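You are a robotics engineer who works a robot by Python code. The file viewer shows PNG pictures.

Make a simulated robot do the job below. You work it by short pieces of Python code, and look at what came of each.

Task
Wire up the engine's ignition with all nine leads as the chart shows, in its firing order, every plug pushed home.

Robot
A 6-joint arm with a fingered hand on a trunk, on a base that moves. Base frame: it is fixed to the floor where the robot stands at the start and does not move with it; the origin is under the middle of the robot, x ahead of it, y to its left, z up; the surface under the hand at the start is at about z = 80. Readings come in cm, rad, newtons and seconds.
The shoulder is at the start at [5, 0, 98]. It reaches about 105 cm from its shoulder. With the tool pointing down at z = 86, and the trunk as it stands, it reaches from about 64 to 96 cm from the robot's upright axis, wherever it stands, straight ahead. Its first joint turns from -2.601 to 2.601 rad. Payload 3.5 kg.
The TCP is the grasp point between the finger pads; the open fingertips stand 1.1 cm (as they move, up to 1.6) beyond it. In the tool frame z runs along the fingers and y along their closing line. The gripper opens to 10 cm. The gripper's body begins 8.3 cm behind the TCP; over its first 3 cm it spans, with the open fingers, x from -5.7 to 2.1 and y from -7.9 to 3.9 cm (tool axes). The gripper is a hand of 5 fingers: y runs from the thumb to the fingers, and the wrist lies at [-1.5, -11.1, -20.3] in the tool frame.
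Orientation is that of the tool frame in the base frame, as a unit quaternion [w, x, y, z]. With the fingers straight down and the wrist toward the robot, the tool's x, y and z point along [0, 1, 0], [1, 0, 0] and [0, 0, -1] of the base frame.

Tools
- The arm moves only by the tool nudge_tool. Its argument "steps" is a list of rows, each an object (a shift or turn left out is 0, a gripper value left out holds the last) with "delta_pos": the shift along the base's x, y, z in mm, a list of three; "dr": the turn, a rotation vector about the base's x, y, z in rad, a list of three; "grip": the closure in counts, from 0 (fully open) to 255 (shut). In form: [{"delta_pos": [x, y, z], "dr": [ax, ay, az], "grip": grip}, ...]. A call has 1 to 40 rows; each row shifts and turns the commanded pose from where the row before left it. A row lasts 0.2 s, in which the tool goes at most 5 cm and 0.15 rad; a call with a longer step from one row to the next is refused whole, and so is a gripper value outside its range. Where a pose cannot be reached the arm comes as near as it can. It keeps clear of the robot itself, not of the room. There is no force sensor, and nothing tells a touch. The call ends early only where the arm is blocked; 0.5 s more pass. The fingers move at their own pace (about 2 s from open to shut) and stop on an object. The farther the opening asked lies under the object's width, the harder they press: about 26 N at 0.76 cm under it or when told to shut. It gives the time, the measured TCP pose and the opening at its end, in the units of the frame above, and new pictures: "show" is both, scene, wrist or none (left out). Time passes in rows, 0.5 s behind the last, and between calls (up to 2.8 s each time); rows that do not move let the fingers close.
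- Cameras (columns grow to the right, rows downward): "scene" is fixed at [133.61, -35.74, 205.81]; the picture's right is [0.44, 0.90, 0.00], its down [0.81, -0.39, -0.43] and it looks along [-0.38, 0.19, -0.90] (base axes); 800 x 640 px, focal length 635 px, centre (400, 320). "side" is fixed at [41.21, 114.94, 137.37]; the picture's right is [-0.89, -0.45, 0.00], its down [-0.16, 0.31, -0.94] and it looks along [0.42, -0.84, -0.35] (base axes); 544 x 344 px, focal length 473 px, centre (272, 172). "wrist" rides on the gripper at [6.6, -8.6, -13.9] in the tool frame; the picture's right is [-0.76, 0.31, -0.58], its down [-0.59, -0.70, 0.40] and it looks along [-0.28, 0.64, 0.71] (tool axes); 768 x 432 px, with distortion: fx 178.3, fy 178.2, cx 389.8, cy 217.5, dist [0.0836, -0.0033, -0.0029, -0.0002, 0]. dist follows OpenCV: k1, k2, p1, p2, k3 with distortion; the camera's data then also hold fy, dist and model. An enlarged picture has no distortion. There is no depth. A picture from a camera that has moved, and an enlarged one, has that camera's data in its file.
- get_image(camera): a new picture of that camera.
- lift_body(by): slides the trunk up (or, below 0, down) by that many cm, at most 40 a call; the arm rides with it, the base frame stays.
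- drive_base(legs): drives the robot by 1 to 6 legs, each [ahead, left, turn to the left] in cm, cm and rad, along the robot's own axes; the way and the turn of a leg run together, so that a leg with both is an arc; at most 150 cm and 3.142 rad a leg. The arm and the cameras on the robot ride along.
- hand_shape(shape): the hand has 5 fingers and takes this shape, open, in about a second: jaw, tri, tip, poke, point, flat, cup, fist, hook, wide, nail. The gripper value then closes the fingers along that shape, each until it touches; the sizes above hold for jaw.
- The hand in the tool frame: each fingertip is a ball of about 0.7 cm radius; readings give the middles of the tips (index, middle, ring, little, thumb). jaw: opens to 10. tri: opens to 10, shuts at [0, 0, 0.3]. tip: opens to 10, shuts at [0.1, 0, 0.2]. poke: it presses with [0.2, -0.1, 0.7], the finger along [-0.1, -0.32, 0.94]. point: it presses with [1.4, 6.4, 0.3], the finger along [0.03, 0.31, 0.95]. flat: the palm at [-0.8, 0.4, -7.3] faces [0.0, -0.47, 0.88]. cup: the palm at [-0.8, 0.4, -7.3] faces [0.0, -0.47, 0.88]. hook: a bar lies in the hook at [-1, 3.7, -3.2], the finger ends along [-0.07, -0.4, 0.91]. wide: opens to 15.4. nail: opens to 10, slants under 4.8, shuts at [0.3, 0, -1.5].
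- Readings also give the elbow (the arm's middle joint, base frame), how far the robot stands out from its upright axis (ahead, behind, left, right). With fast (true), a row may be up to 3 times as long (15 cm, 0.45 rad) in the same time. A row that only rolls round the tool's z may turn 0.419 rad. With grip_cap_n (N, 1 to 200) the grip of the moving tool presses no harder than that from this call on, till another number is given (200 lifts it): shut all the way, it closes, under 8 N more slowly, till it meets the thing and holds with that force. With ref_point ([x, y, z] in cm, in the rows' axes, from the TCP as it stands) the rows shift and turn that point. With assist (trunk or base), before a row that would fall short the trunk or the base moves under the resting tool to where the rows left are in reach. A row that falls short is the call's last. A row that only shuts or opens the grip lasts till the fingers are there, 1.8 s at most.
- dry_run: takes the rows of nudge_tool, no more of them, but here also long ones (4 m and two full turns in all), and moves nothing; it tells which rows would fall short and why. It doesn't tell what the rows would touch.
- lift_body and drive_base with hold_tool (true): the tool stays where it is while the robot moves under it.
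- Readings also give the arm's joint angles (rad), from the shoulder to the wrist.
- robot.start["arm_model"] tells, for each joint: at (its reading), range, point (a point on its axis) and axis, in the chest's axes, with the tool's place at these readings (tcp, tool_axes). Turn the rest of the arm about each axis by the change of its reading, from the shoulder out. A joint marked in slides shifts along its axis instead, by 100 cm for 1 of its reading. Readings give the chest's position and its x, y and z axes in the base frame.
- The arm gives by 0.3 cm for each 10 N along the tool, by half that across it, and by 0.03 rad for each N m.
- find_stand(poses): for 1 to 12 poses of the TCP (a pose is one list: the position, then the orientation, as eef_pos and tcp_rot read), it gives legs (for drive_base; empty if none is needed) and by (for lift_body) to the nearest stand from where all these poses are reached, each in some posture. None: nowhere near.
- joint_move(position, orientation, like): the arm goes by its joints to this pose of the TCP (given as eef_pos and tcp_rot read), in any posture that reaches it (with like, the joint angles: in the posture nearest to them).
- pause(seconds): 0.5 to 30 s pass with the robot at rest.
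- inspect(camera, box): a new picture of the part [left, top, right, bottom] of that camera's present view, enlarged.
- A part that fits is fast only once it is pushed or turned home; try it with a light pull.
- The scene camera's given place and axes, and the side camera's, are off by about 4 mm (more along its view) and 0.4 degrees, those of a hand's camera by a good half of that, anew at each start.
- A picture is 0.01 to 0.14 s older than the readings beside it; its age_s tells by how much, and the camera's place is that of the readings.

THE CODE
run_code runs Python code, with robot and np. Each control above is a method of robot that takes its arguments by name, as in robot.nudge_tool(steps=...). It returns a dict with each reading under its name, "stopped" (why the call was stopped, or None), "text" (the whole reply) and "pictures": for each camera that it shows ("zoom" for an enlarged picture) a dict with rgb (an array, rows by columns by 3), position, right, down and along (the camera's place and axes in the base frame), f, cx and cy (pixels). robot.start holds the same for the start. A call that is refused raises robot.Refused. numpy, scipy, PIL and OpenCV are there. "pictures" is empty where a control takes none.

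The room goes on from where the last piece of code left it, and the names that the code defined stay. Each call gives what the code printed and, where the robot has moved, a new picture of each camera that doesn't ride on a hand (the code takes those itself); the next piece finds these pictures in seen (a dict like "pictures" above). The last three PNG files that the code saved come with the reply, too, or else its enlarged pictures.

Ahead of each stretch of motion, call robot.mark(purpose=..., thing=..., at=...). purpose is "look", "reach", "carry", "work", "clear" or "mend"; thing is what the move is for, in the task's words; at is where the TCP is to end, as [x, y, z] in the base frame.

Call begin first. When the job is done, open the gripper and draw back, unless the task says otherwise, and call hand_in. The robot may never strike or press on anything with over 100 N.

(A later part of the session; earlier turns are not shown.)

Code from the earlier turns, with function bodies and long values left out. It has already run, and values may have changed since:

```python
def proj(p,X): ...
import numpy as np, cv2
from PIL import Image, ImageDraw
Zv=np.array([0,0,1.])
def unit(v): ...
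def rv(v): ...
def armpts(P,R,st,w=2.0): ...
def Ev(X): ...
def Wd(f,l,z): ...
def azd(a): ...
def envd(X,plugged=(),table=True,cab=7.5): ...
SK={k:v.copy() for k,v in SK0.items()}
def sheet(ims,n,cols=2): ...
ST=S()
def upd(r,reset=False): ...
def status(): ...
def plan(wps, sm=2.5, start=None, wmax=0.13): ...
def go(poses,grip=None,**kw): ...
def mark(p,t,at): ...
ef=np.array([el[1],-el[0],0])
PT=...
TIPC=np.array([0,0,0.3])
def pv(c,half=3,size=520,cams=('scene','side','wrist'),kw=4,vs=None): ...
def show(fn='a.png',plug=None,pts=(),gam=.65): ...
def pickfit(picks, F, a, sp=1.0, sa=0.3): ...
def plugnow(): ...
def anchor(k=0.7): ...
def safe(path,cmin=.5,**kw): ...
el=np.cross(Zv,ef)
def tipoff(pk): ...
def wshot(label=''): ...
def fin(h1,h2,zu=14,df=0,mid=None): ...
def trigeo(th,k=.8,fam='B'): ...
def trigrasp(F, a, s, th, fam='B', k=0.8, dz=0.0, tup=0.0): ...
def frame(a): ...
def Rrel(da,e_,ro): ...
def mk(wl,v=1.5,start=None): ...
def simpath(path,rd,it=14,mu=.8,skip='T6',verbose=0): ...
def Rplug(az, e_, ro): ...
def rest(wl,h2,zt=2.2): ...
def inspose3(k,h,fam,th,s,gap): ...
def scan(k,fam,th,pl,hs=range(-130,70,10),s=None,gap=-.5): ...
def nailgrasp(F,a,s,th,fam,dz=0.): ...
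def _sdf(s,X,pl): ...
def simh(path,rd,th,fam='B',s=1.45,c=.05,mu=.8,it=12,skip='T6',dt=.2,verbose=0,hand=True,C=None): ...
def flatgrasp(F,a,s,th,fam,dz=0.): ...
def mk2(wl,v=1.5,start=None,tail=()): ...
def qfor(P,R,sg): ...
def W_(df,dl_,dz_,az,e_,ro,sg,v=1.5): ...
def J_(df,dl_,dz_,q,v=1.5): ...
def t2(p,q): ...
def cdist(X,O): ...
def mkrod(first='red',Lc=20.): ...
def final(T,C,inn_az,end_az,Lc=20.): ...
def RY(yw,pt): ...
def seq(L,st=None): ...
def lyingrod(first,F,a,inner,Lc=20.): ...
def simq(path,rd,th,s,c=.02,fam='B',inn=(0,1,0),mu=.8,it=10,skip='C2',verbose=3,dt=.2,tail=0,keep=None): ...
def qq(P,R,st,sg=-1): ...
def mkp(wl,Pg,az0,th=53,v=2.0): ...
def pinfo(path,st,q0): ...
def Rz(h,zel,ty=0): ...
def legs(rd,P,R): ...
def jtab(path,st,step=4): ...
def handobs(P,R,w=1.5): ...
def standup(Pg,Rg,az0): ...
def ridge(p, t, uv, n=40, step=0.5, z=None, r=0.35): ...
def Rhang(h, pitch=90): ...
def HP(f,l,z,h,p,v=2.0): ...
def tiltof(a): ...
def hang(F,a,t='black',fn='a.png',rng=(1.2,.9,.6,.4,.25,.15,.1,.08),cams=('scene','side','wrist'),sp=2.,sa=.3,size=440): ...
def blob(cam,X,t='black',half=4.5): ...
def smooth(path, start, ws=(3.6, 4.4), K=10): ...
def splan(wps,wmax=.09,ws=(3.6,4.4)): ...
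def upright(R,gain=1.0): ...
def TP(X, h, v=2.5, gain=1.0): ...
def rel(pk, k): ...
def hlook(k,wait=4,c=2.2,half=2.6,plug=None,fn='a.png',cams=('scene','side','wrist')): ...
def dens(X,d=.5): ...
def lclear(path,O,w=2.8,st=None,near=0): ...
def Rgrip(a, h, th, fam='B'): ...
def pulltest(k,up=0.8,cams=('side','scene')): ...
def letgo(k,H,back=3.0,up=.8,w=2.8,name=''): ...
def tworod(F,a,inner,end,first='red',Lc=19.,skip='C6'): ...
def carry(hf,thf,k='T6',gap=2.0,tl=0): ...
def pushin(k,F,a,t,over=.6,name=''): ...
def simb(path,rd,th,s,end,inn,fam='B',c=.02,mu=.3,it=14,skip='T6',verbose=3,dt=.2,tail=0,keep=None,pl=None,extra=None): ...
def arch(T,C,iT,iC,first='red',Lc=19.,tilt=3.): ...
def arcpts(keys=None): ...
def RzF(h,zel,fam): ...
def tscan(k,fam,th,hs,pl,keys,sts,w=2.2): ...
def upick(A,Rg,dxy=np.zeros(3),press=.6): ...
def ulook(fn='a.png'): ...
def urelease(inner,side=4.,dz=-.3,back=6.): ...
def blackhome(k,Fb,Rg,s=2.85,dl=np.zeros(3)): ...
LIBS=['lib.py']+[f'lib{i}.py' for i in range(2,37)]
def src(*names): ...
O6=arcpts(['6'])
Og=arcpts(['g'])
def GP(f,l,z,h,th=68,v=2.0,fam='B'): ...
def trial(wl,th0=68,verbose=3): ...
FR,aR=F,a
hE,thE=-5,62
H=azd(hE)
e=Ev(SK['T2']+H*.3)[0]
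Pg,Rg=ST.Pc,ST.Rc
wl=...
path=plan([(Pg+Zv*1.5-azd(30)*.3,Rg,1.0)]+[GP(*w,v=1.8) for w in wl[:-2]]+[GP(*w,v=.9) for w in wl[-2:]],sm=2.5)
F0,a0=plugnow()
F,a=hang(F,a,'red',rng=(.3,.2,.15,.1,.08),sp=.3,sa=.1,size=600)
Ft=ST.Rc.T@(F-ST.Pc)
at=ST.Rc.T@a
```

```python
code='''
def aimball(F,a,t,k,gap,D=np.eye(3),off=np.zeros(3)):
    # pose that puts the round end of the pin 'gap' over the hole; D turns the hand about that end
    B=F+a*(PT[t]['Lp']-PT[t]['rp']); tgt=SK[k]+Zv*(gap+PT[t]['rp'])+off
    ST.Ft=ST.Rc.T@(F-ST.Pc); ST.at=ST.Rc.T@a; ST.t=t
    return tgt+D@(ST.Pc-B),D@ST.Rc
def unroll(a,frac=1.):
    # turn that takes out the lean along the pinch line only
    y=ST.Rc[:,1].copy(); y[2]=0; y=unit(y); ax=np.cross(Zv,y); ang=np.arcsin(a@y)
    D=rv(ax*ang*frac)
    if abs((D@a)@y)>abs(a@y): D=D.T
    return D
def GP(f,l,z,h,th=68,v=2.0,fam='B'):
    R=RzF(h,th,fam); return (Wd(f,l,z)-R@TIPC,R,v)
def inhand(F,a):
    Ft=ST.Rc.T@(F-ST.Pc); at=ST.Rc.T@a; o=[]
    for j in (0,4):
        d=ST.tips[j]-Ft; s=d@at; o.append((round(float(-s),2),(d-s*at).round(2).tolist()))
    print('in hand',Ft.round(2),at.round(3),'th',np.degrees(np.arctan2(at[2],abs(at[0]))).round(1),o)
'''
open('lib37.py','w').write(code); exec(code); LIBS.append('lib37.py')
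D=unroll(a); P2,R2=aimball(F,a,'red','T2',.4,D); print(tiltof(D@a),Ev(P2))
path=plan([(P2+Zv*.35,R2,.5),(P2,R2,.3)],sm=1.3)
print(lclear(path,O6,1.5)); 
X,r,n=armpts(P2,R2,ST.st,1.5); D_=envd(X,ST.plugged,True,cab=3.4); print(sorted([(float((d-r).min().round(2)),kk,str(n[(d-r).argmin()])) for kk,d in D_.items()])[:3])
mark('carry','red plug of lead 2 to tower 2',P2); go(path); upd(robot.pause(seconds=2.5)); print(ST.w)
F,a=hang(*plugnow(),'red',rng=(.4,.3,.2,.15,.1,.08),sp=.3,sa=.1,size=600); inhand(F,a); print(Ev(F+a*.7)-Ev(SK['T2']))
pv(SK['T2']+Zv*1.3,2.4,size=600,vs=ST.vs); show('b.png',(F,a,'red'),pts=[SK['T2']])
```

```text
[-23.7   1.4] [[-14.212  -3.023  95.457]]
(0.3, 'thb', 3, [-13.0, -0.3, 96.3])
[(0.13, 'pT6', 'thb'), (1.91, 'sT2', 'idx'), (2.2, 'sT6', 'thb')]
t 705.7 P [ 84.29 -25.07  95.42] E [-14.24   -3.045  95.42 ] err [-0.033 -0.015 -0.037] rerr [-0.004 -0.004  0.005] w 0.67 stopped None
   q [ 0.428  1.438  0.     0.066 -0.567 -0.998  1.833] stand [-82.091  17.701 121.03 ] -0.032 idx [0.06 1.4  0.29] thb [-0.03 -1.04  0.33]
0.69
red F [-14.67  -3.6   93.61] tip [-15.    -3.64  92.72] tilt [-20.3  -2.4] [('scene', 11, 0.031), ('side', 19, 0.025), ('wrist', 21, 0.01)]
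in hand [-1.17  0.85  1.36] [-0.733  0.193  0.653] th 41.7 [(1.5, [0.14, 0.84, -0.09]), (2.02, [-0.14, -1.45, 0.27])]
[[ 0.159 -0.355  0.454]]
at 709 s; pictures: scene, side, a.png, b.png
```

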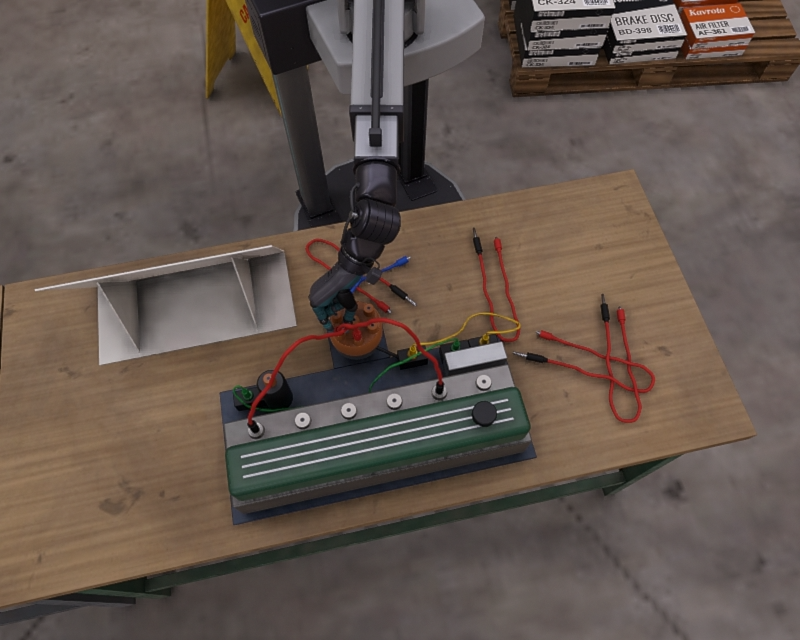

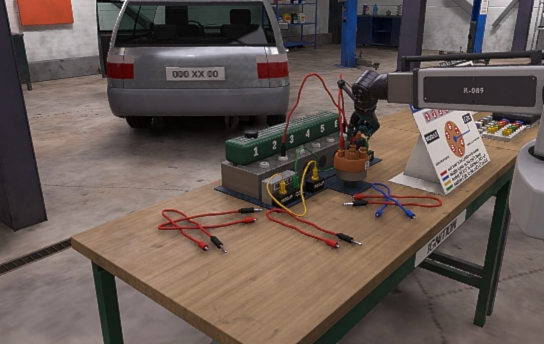

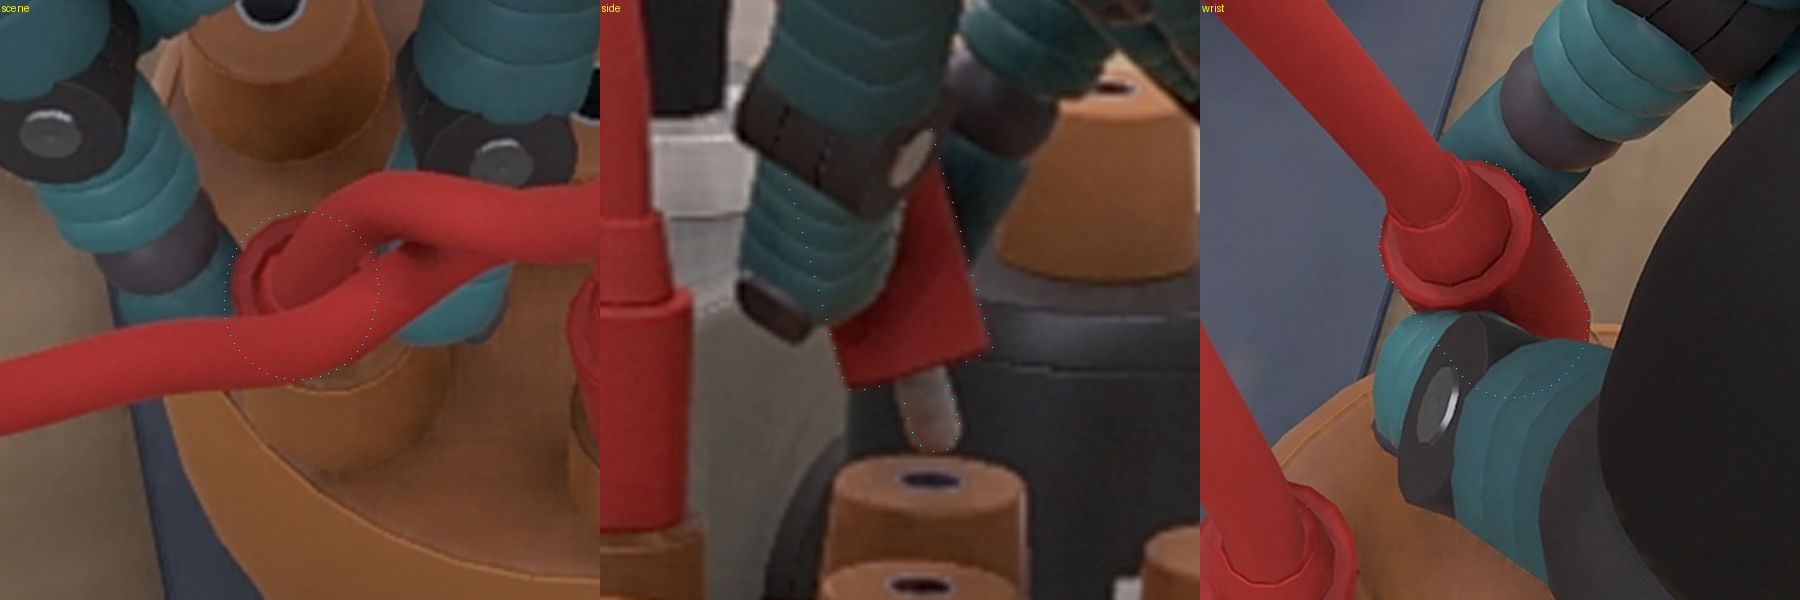

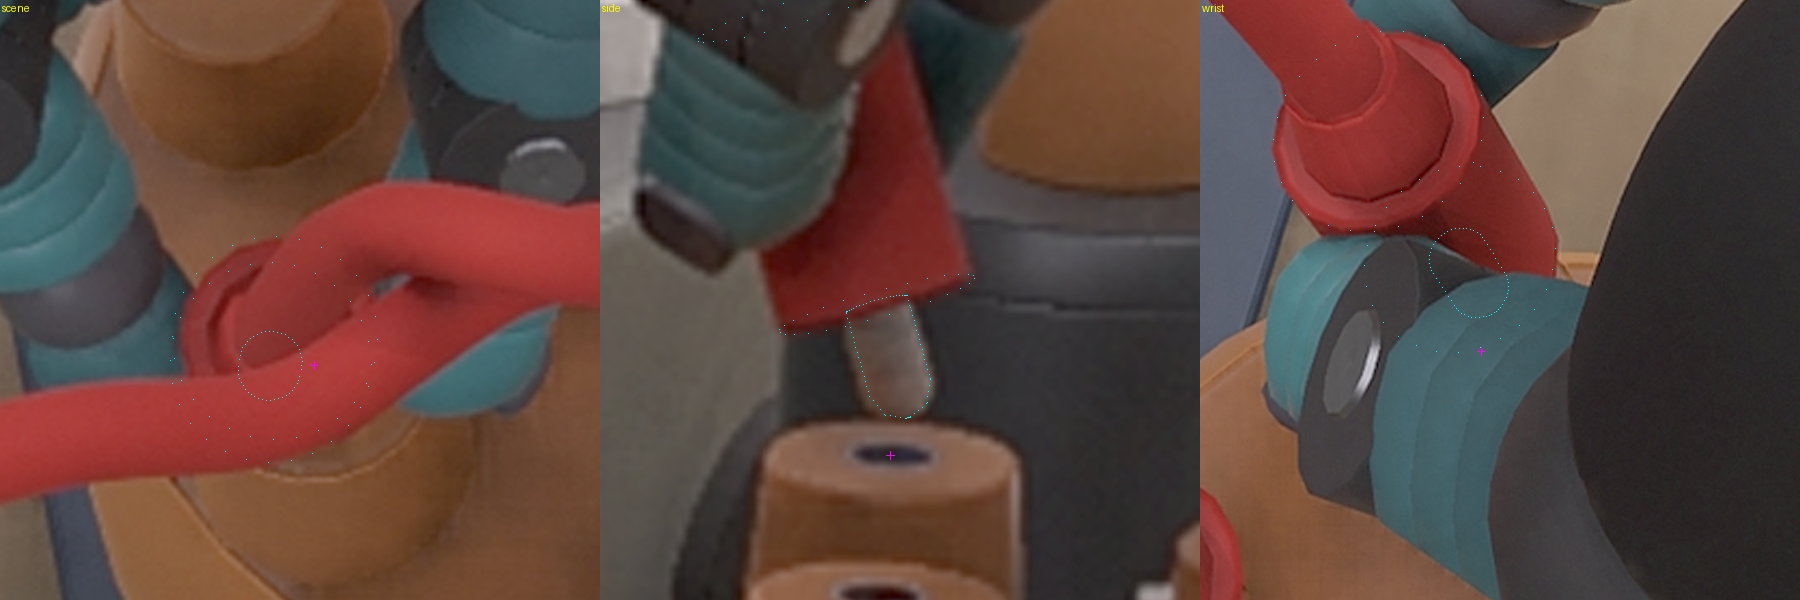

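```python
vs=ST.vs
pv(F-a*2.45,1.5,size=640,vs=vs)
ims=[]
for p in ST.pv:
    g=p['rgb'][...,0].astype(float); g=np.clip((g-70)/(200-70),0,1)*255
    im=Image.fromarray(np.stack([g,p['rgb'][...,1],p['rgb'][...,2]],-1).astype(np.uint8)); ims.append(im)
sheet(ims,'a.png',3)
print(proj(ST.pv[0],F),proj(ST.pv[0],F-a*2.45),proj(ST.pv[0],SK['T2']))
```

```text
[[312.548 361.157]] [[320. 320.]] [[385.983 366.924]]
at 709 s; pictures: a.png
```

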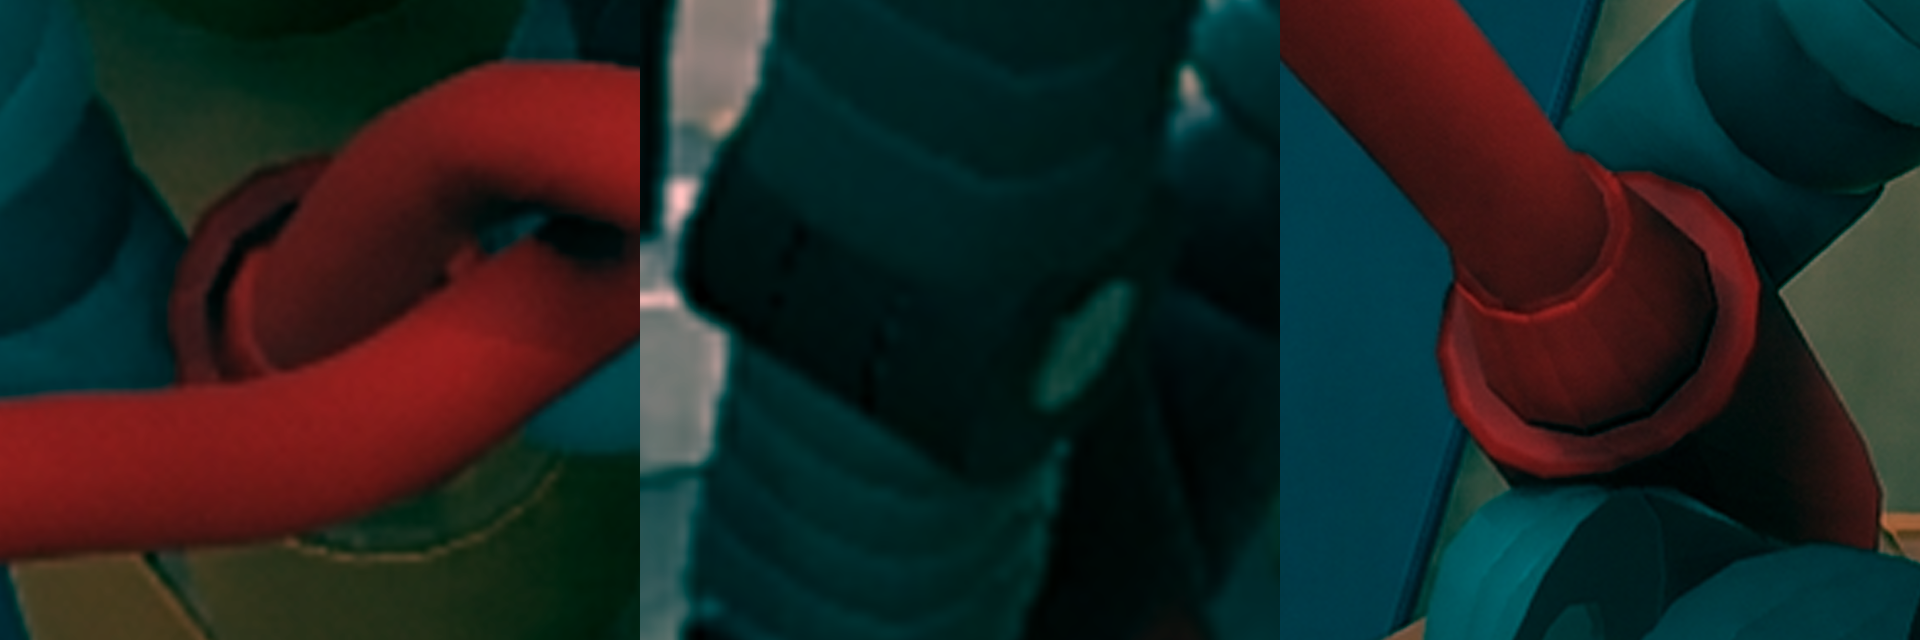

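```python
z0=ST.P[2]; P1=ST.Pc+el*.18
mark('work','put red plug of lead 2 into tower 2',P1-Zv*.7)
go(plan([(P1-Zv*.1,None,.2),(P1-Zv*.68,None,.25)],sm=1.0)); print('travel',z0-ST.P[2])
pv(SK['T2']+Zv*1.0,2.2,size=600,kw=6); show('a.png',None,pts=[SK['T2']])
```

```text
t 710.3 P [ 84.33 -24.91  94.9 ] E [-14.239  -2.881  94.9  ] err [-0.035 -0.03   0.123] rerr [-0.006 -0.006  0.004] w 0.69 stopped None
   q [ 0.424  1.428  0.     0.066 -0.572 -0.991  1.841] stand [-82.092  17.577 121.08 ] -0.032 idx [0.18 1.36 0.35] thb [-0.15 -1.06  0.18]
travel 0.5300000000000011
at 710 s; pictures: scene, side, a.png
```

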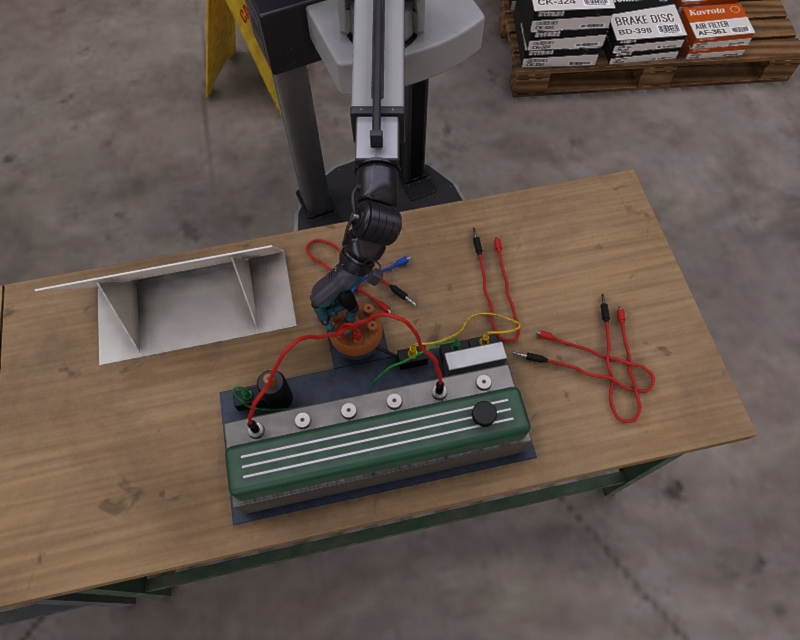

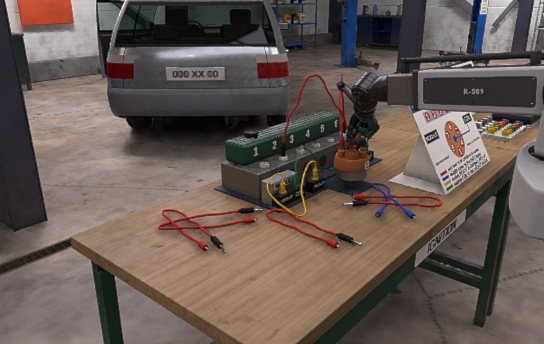

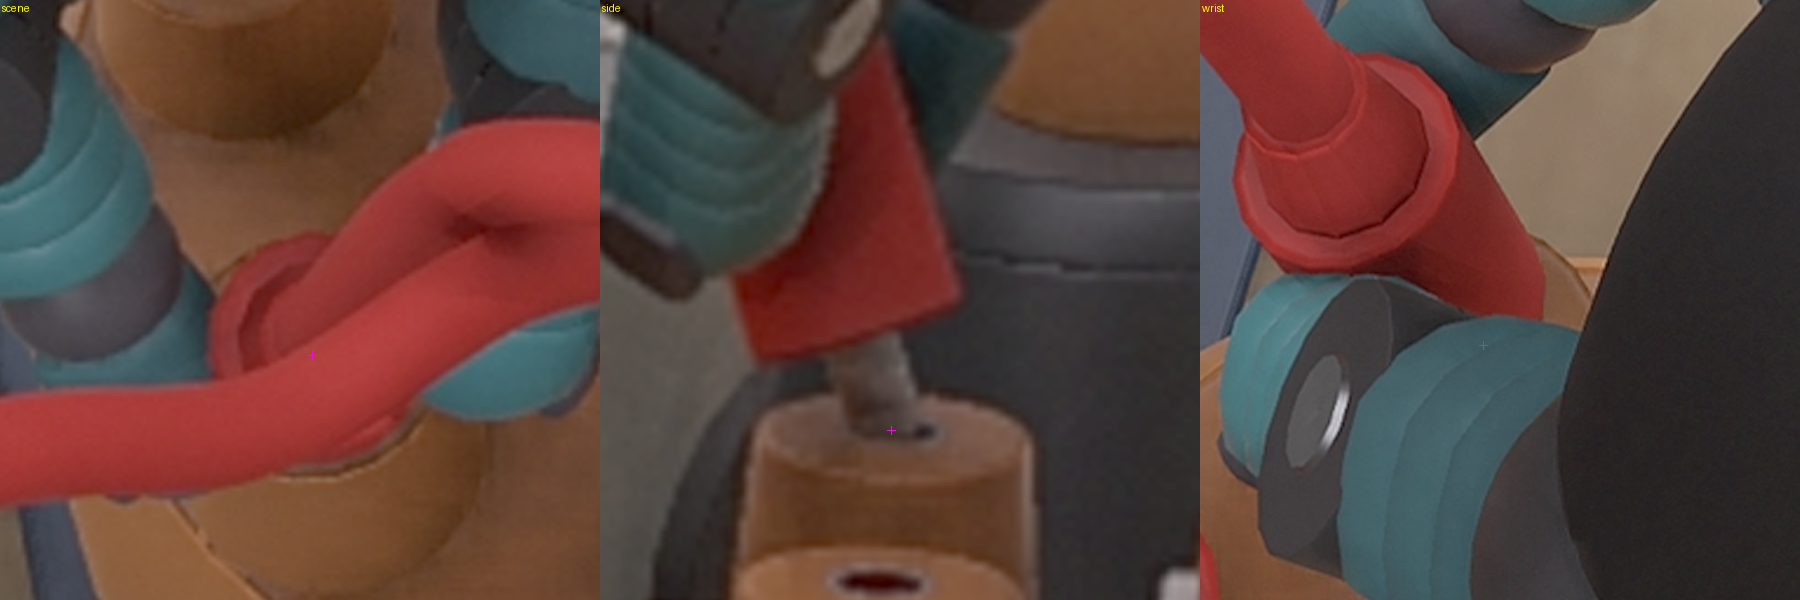

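```python
z0=ST.P[2]; P0=ST.Pc.copy()
go(plan([(P0-ef*.3-el*.03-Zv*.15,None,.2),(P0-ef*.78-el*.06-Zv*.42,None,.22)],sm=1.0)); print('travel',z0-ST.P[2])
pv(SK['T2']+Zv*1.0,2.2,size=600,kw=6); show('a.png',(SK['T2'],-Zv,'red'),pts=[SK['T2']])
```

```text
t 711.8 P [ 83.71 -24.86  94.85] E [-14.853  -2.977  94.85 ] err [ 0.117 -0.104  0.493] rerr [-0.011 -0.005  0.007] w 0.72 stopped None
   q [ 0.428  1.421  0.     0.059 -0.581 -0.979  1.848] stand [-82.111  17.531 121.08 ] -0.032 idx [0.18 1.36 0.35] thb [ 0.32 -0.99  0.31]
travel 0.05000000000001137
at 712 s; pictures: scene, side, a.png
```

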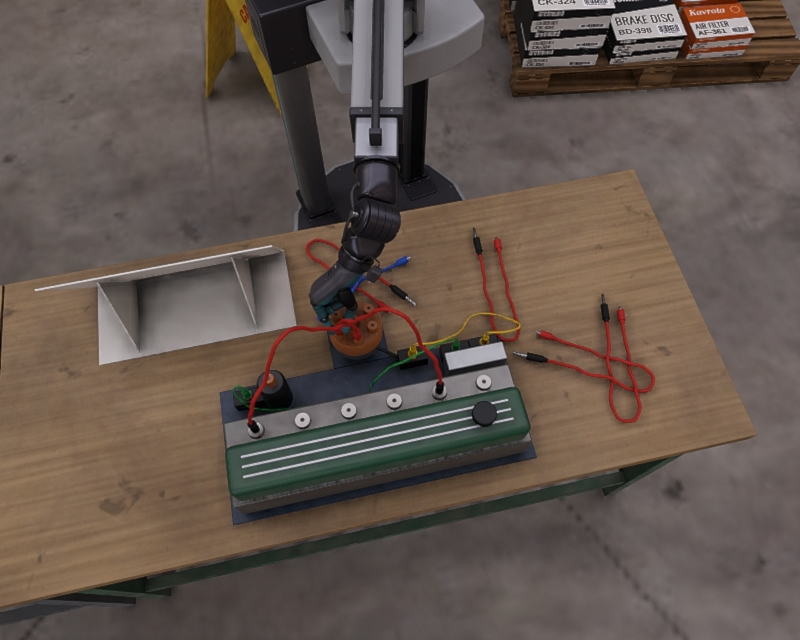

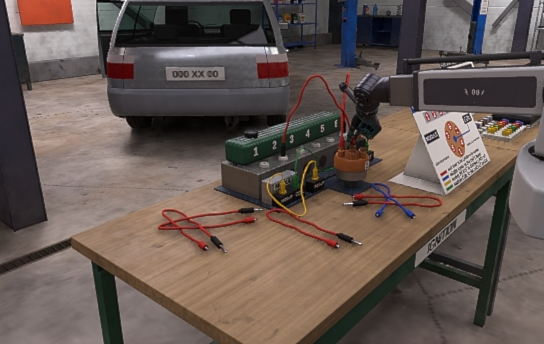

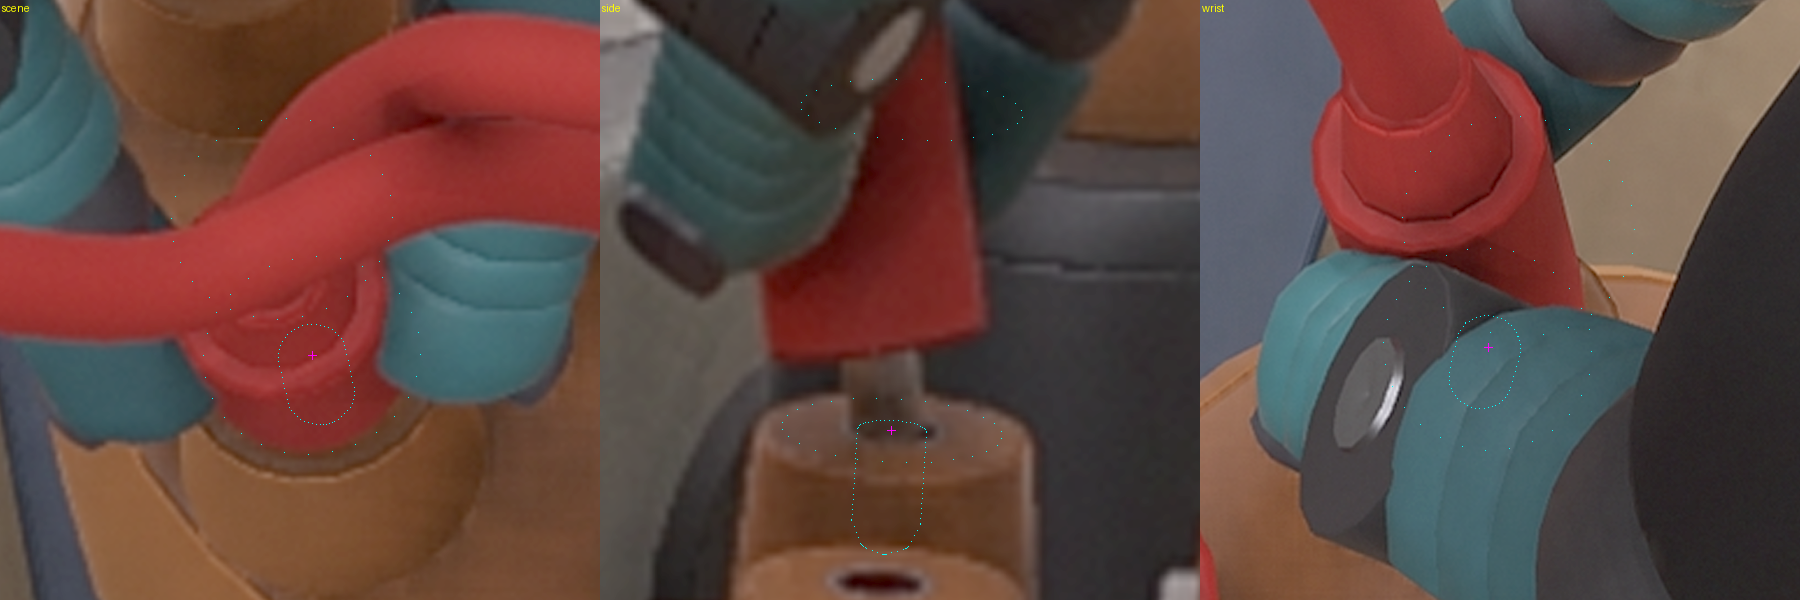

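```python
F,a=pickfit([(-2.45,284,296),(0,303,349),(0,878,340),(None,940-110,30),(-2.45,1427,150)],SK['T2']+Zv*.7,unit(-Zv-ef*.2))
print((Ev(F)-Ev(SK['T2'])).round(2),tiltof(a),(Ev(F+a*.7)-Ev(SK['T2'])).round(2),'pinch',(Ev(F-a*1.45)-Ev(SK['T2'])).round(2))
show('a.png',(F,a,'red'),pts=[SK['T2']]); inhand(F,a)
print(Ev(ST.P+ST.R@np.array([.1,.15,.3]))-Ev(SK['T2']))
```

```text
resid [0.06, 0.01, 0.03, 0.01, 0.07]
[[ 0.2  -0.06  0.6 ]] [-13.8   0.7] [[ 0.04 -0.05 -0.08]] pinch [[ 0.55 -0.08  2.  ]]
in hand [-0.41  0.57  1.13] [-0.662  0.134  0.738] th 48.1 [(0.86, [0.02, 0.9, -0.14]), (1.3, [-0.13, -1.39, 0.14])]
[[0.434 0.151 2.116]]
at 712 s; pictures: a.png
```

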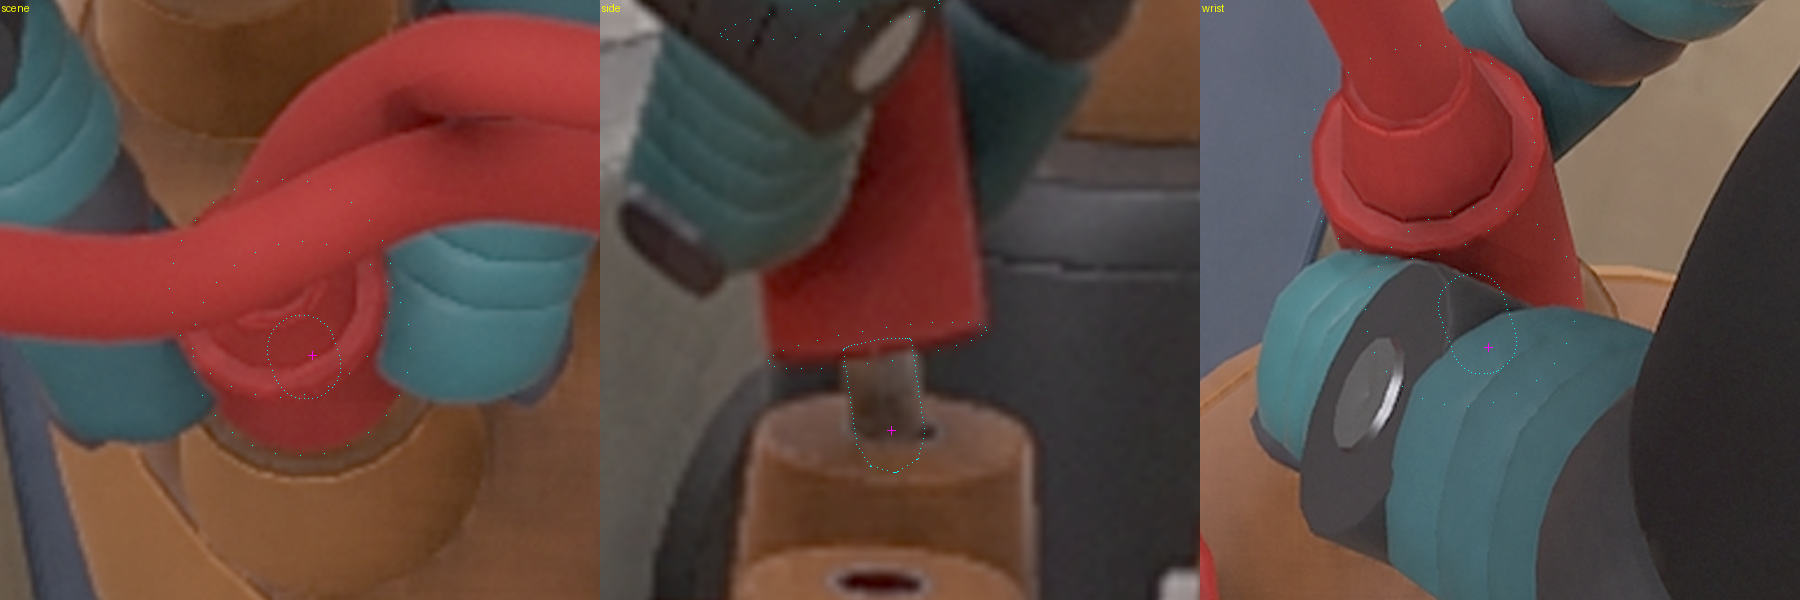

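```python
z0=ST.P[2]; P0=ST.Pc.copy()
go(plan([(P0-ef*.2+Zv*.15,None,.15),(P0-ef*.5+el*.03+Zv*.1,None,.15)],sm=1.0)); print('travel',z0-ST.P[2])
pv(SK['T2']+Zv*1.0,2.2,size=600,kw=6); show('a.png',(SK['T2'],-Zv,'red'),pts=[SK['T2']])
```

```text
t 713.0 P [ 83.15 -24.8   94.74] E [-15.412  -3.05   94.74 ] err [ 0.037 -0.19   0.283] rerr [-0.012 -0.005  0.005] w 0.72 stopped None
   q [ 0.431  1.419  0.     0.054 -0.579 -0.976  1.847] stand [-82.016  17.605 120.98 ] -0.032 idx [0.18 1.36 0.35] thb [ 0.56 -0.92  0.32]
travel 0.10999999999999943
at 713 s; pictures: scene, side, a.png
```

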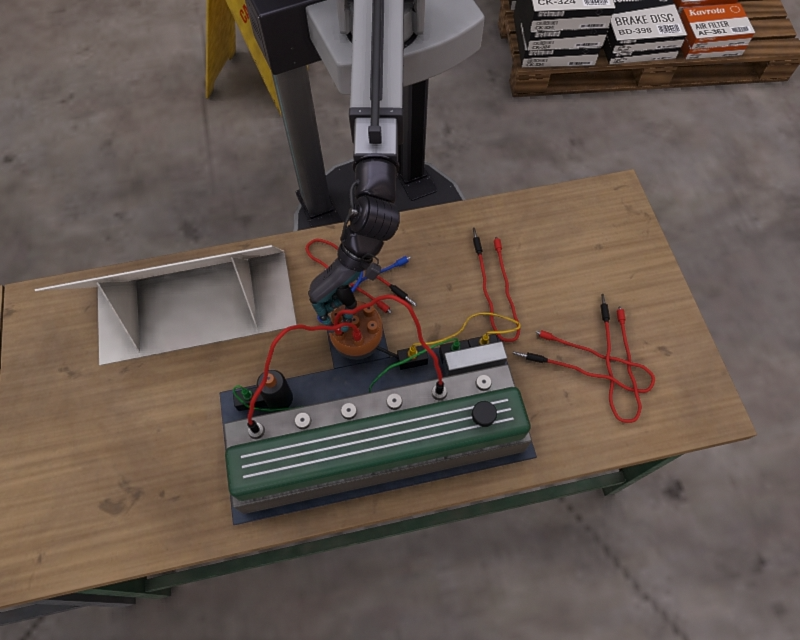

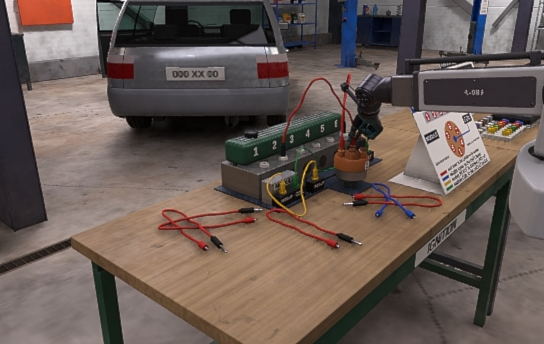

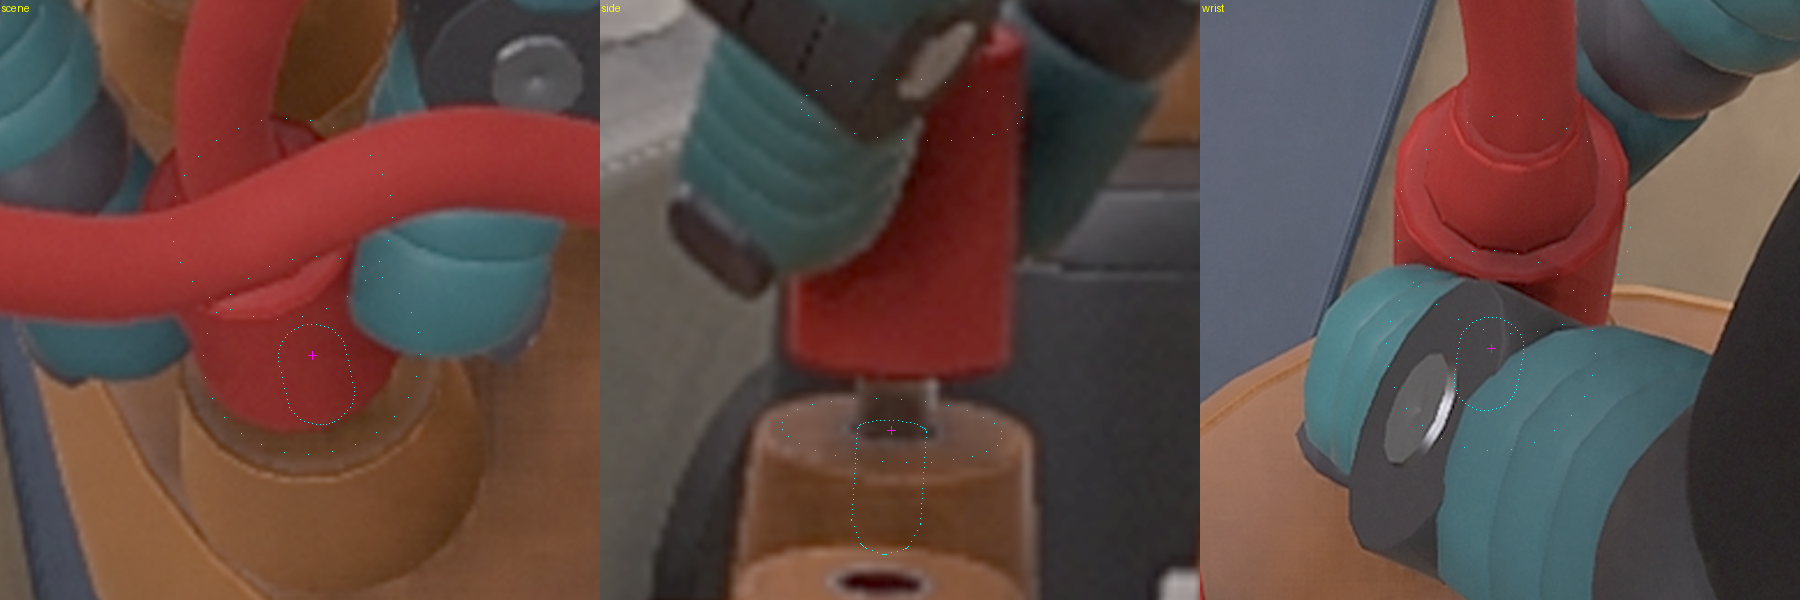

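```python
z0=ST.P[2]; P0=ST.Pc.copy(); P1=P0-ef*.03+el*.14-Zv*.95
mark('work','push red plug of lead 2 home',P1)
go(plan([(P0-ef*.06+el*.12-Zv*.1,None,.15),(P1,None,.25)],sm=1.0)); print('travel',z0-ST.P[2])
pv(SK['T2']+Zv*1.0,2.2,size=600,kw=6); show('a.png',(SK['T2'],-Zv,'red'),pts=[SK['T2']])
```

```text
t 714.7 P [ 83.21 -24.72  94.04] E [-15.372  -2.958  94.04 ] err [ 0.093 -0.254  0.533] rerr [-0.015 -0.006  0.006] w 0.73 stopped None
   q [ 0.428  1.407  0.     0.056 -0.59  -0.967  1.861] stand [-82.135  17.628 121.04 ] -0.032 idx [0.09 1.4  0.28] thb [ 0.56 -0.92  0.32]
travel 0.6999999999999886
at 715 s; pictures: scene, side, a.png
```

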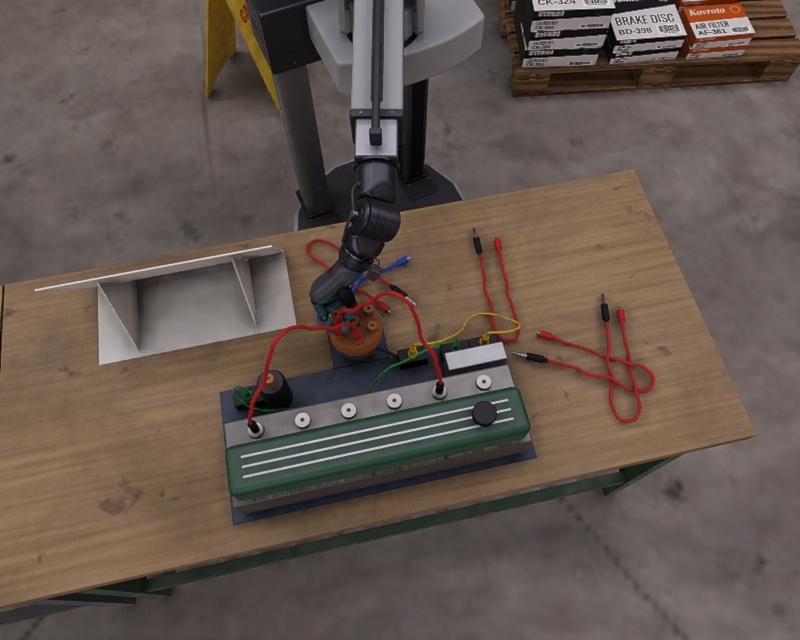

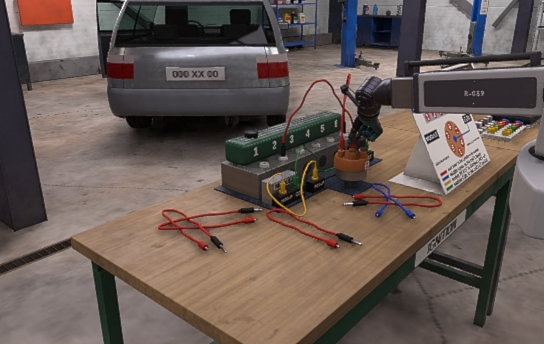

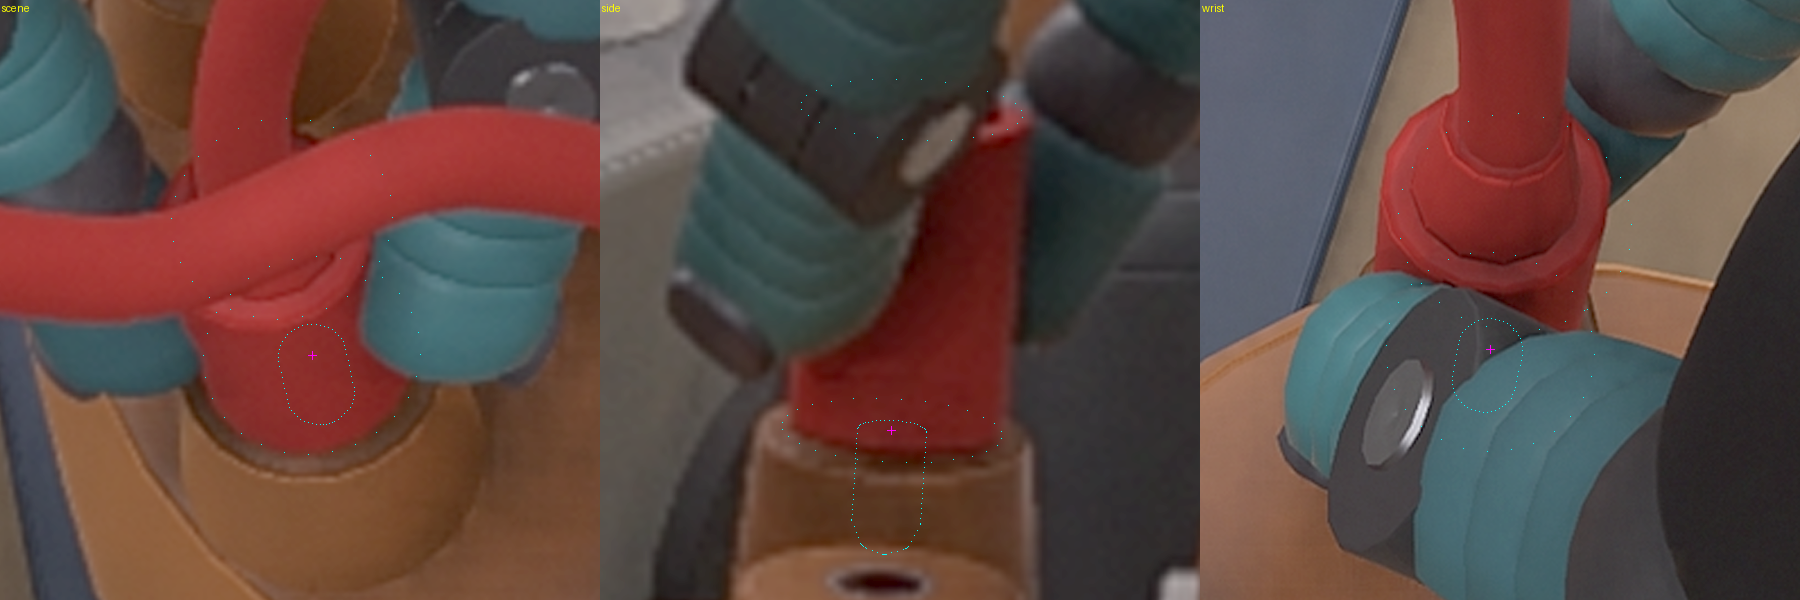

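```python
z0=ST.P[2]
go(plan([(ST.Pc+el*.14-ef*.04-Zv*.25,None,.15)],sm=1.0)); print('travel',z0-ST.P[2])
pv(SK['T2']+Zv*1.0,2.2,size=600,kw=6,cams=('side',)); v1=ST.pv[0]
e=ST.P-ST.Pc; z0=ST.P[2]
go(plan([(ST.Pc+Zv*(e[2]+.35)-el*.25+ef*.03,None,.3)],sm=1.0)); print('rose',ST.P[2]-z0,'pull',ST.Pc[2]-ST.P[2])
pv(SK['T2']+Zv*1.0,2.2,size=600,kw=6,cams=('side','scene')); ST.pv=[v1]+ST.pv; show('a.png',(SK['T2'],-Zv,'red'),pts=[SK['T2']],gam=.55)
```

```text
t 715.6 P [ 83.15 -24.64  94.02] E [-15.449  -2.894  94.02 ] err [ 0.039 -0.319  0.763] rerr [-0.018 -0.01   0.005] w 0.91 stopped None
   q [ 0.424  1.403  0.     0.056 -0.597 -0.963  1.868] stand [-82.171  17.609 121.05 ] -0.032 idx [0.07 1.46 0.27] thb [ 0.39 -0.88  0.17]
travel 0.020000000000010232
t 716.7 P [ 83.11 -24.61  94.35] E [-15.495  -2.874  94.35 ] err [ 0.028 -0.039 -0.02 ] rerr [-0.009 -0.001  0.003] w 0.86 stopped None
   q [ 0.426  1.414  0.     0.056 -0.583 -0.977  1.854] stand [-81.86   17.684 121.05 ] -0.032 idx [0.07 1.46 0.27] thb [ 0.42 -0.84  0.3 ]
rose 0.3299999999999983 pull 0.02000000000080604
at 717 s; pictures: scene, side, a.png
```

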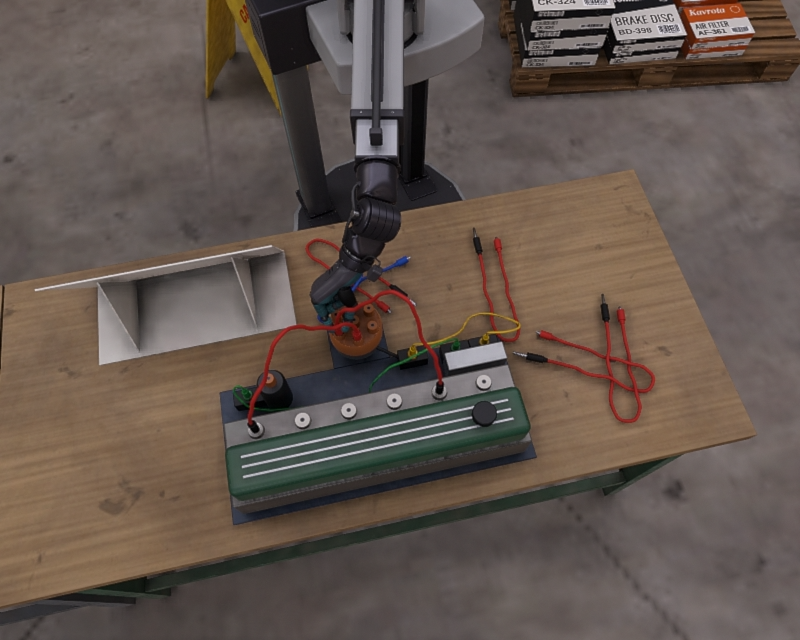

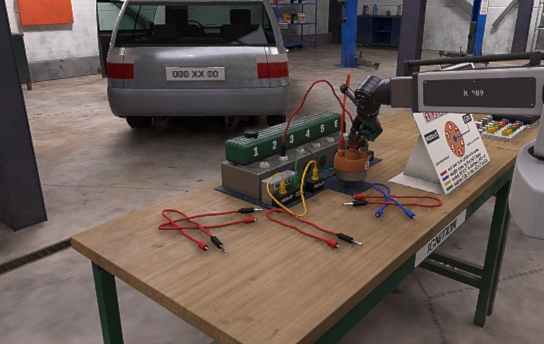

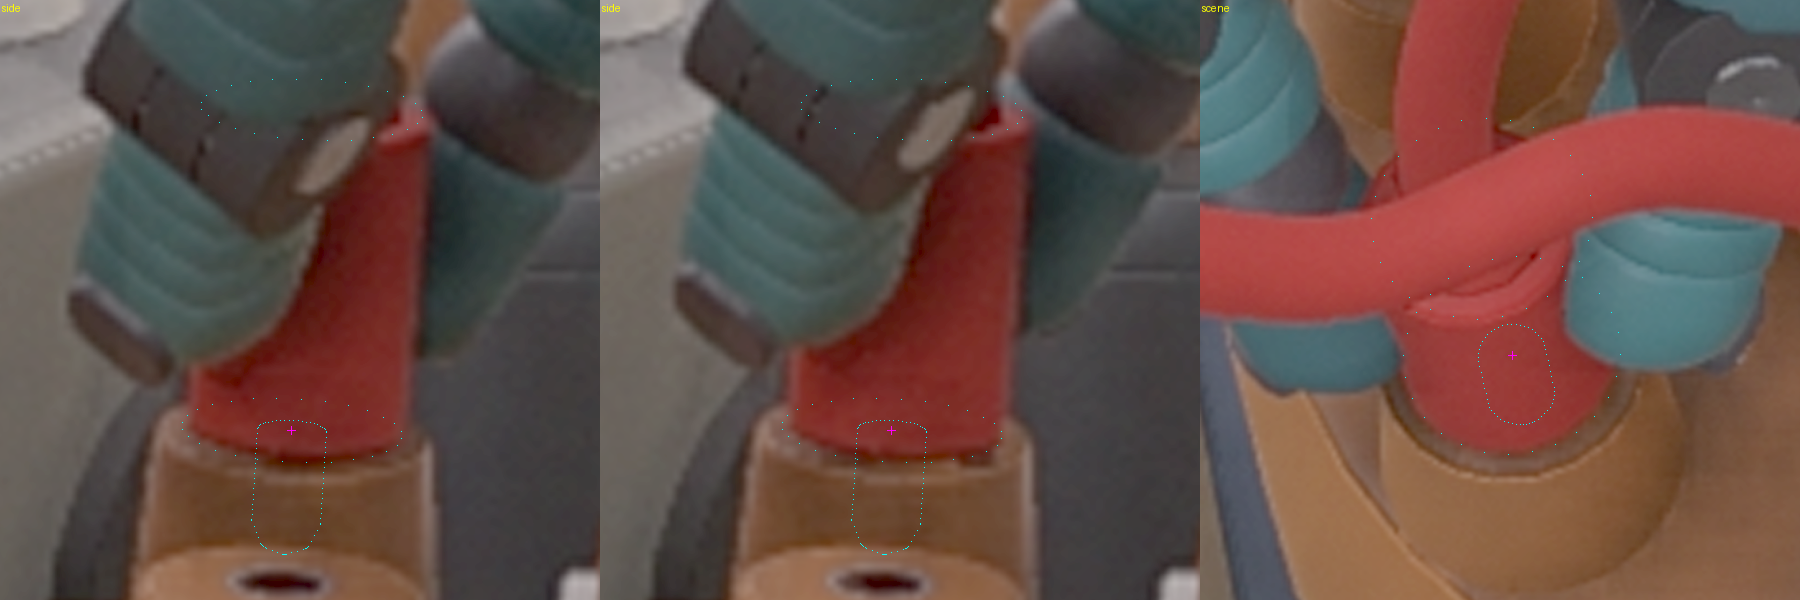

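```python
v1=ST.pv[1]; z0=ST.P[2]
go(plan([(ST.Pc+Zv*.3,None,.3)],sm=1.0)); print('rose',ST.P[2]-z0,'pull',ST.Pc[2]-ST.P[2])
pv(SK['T2']+Zv*1.0,2.2,size=600,kw=6,cams=('side','scene')); ST.pv=[v1]+ST.pv; show('a.png',(SK['T2'],-Zv,'red'),pts=[SK['T2']],gam=.55)
```

```text
t 717.4 P [ 83.28 -24.69  94.38] E [-15.311  -2.912  94.38 ] err [ 0.198 -0.119 -0.29 ] rerr [-0.007  0.001  0.004] w 0.86 stopped None
   q [ 0.428  1.417  0.     0.058 -0.578 -0.983  1.847] stand [-81.819  17.684 121.06 ] -0.032 idx [0.07 1.46 0.27] thb [ 0.18 -0.92  0.2 ]
rose 0.030000000000001137 pull 0.2900000000009584
at 718 s; pictures: scene, side, a.png
```

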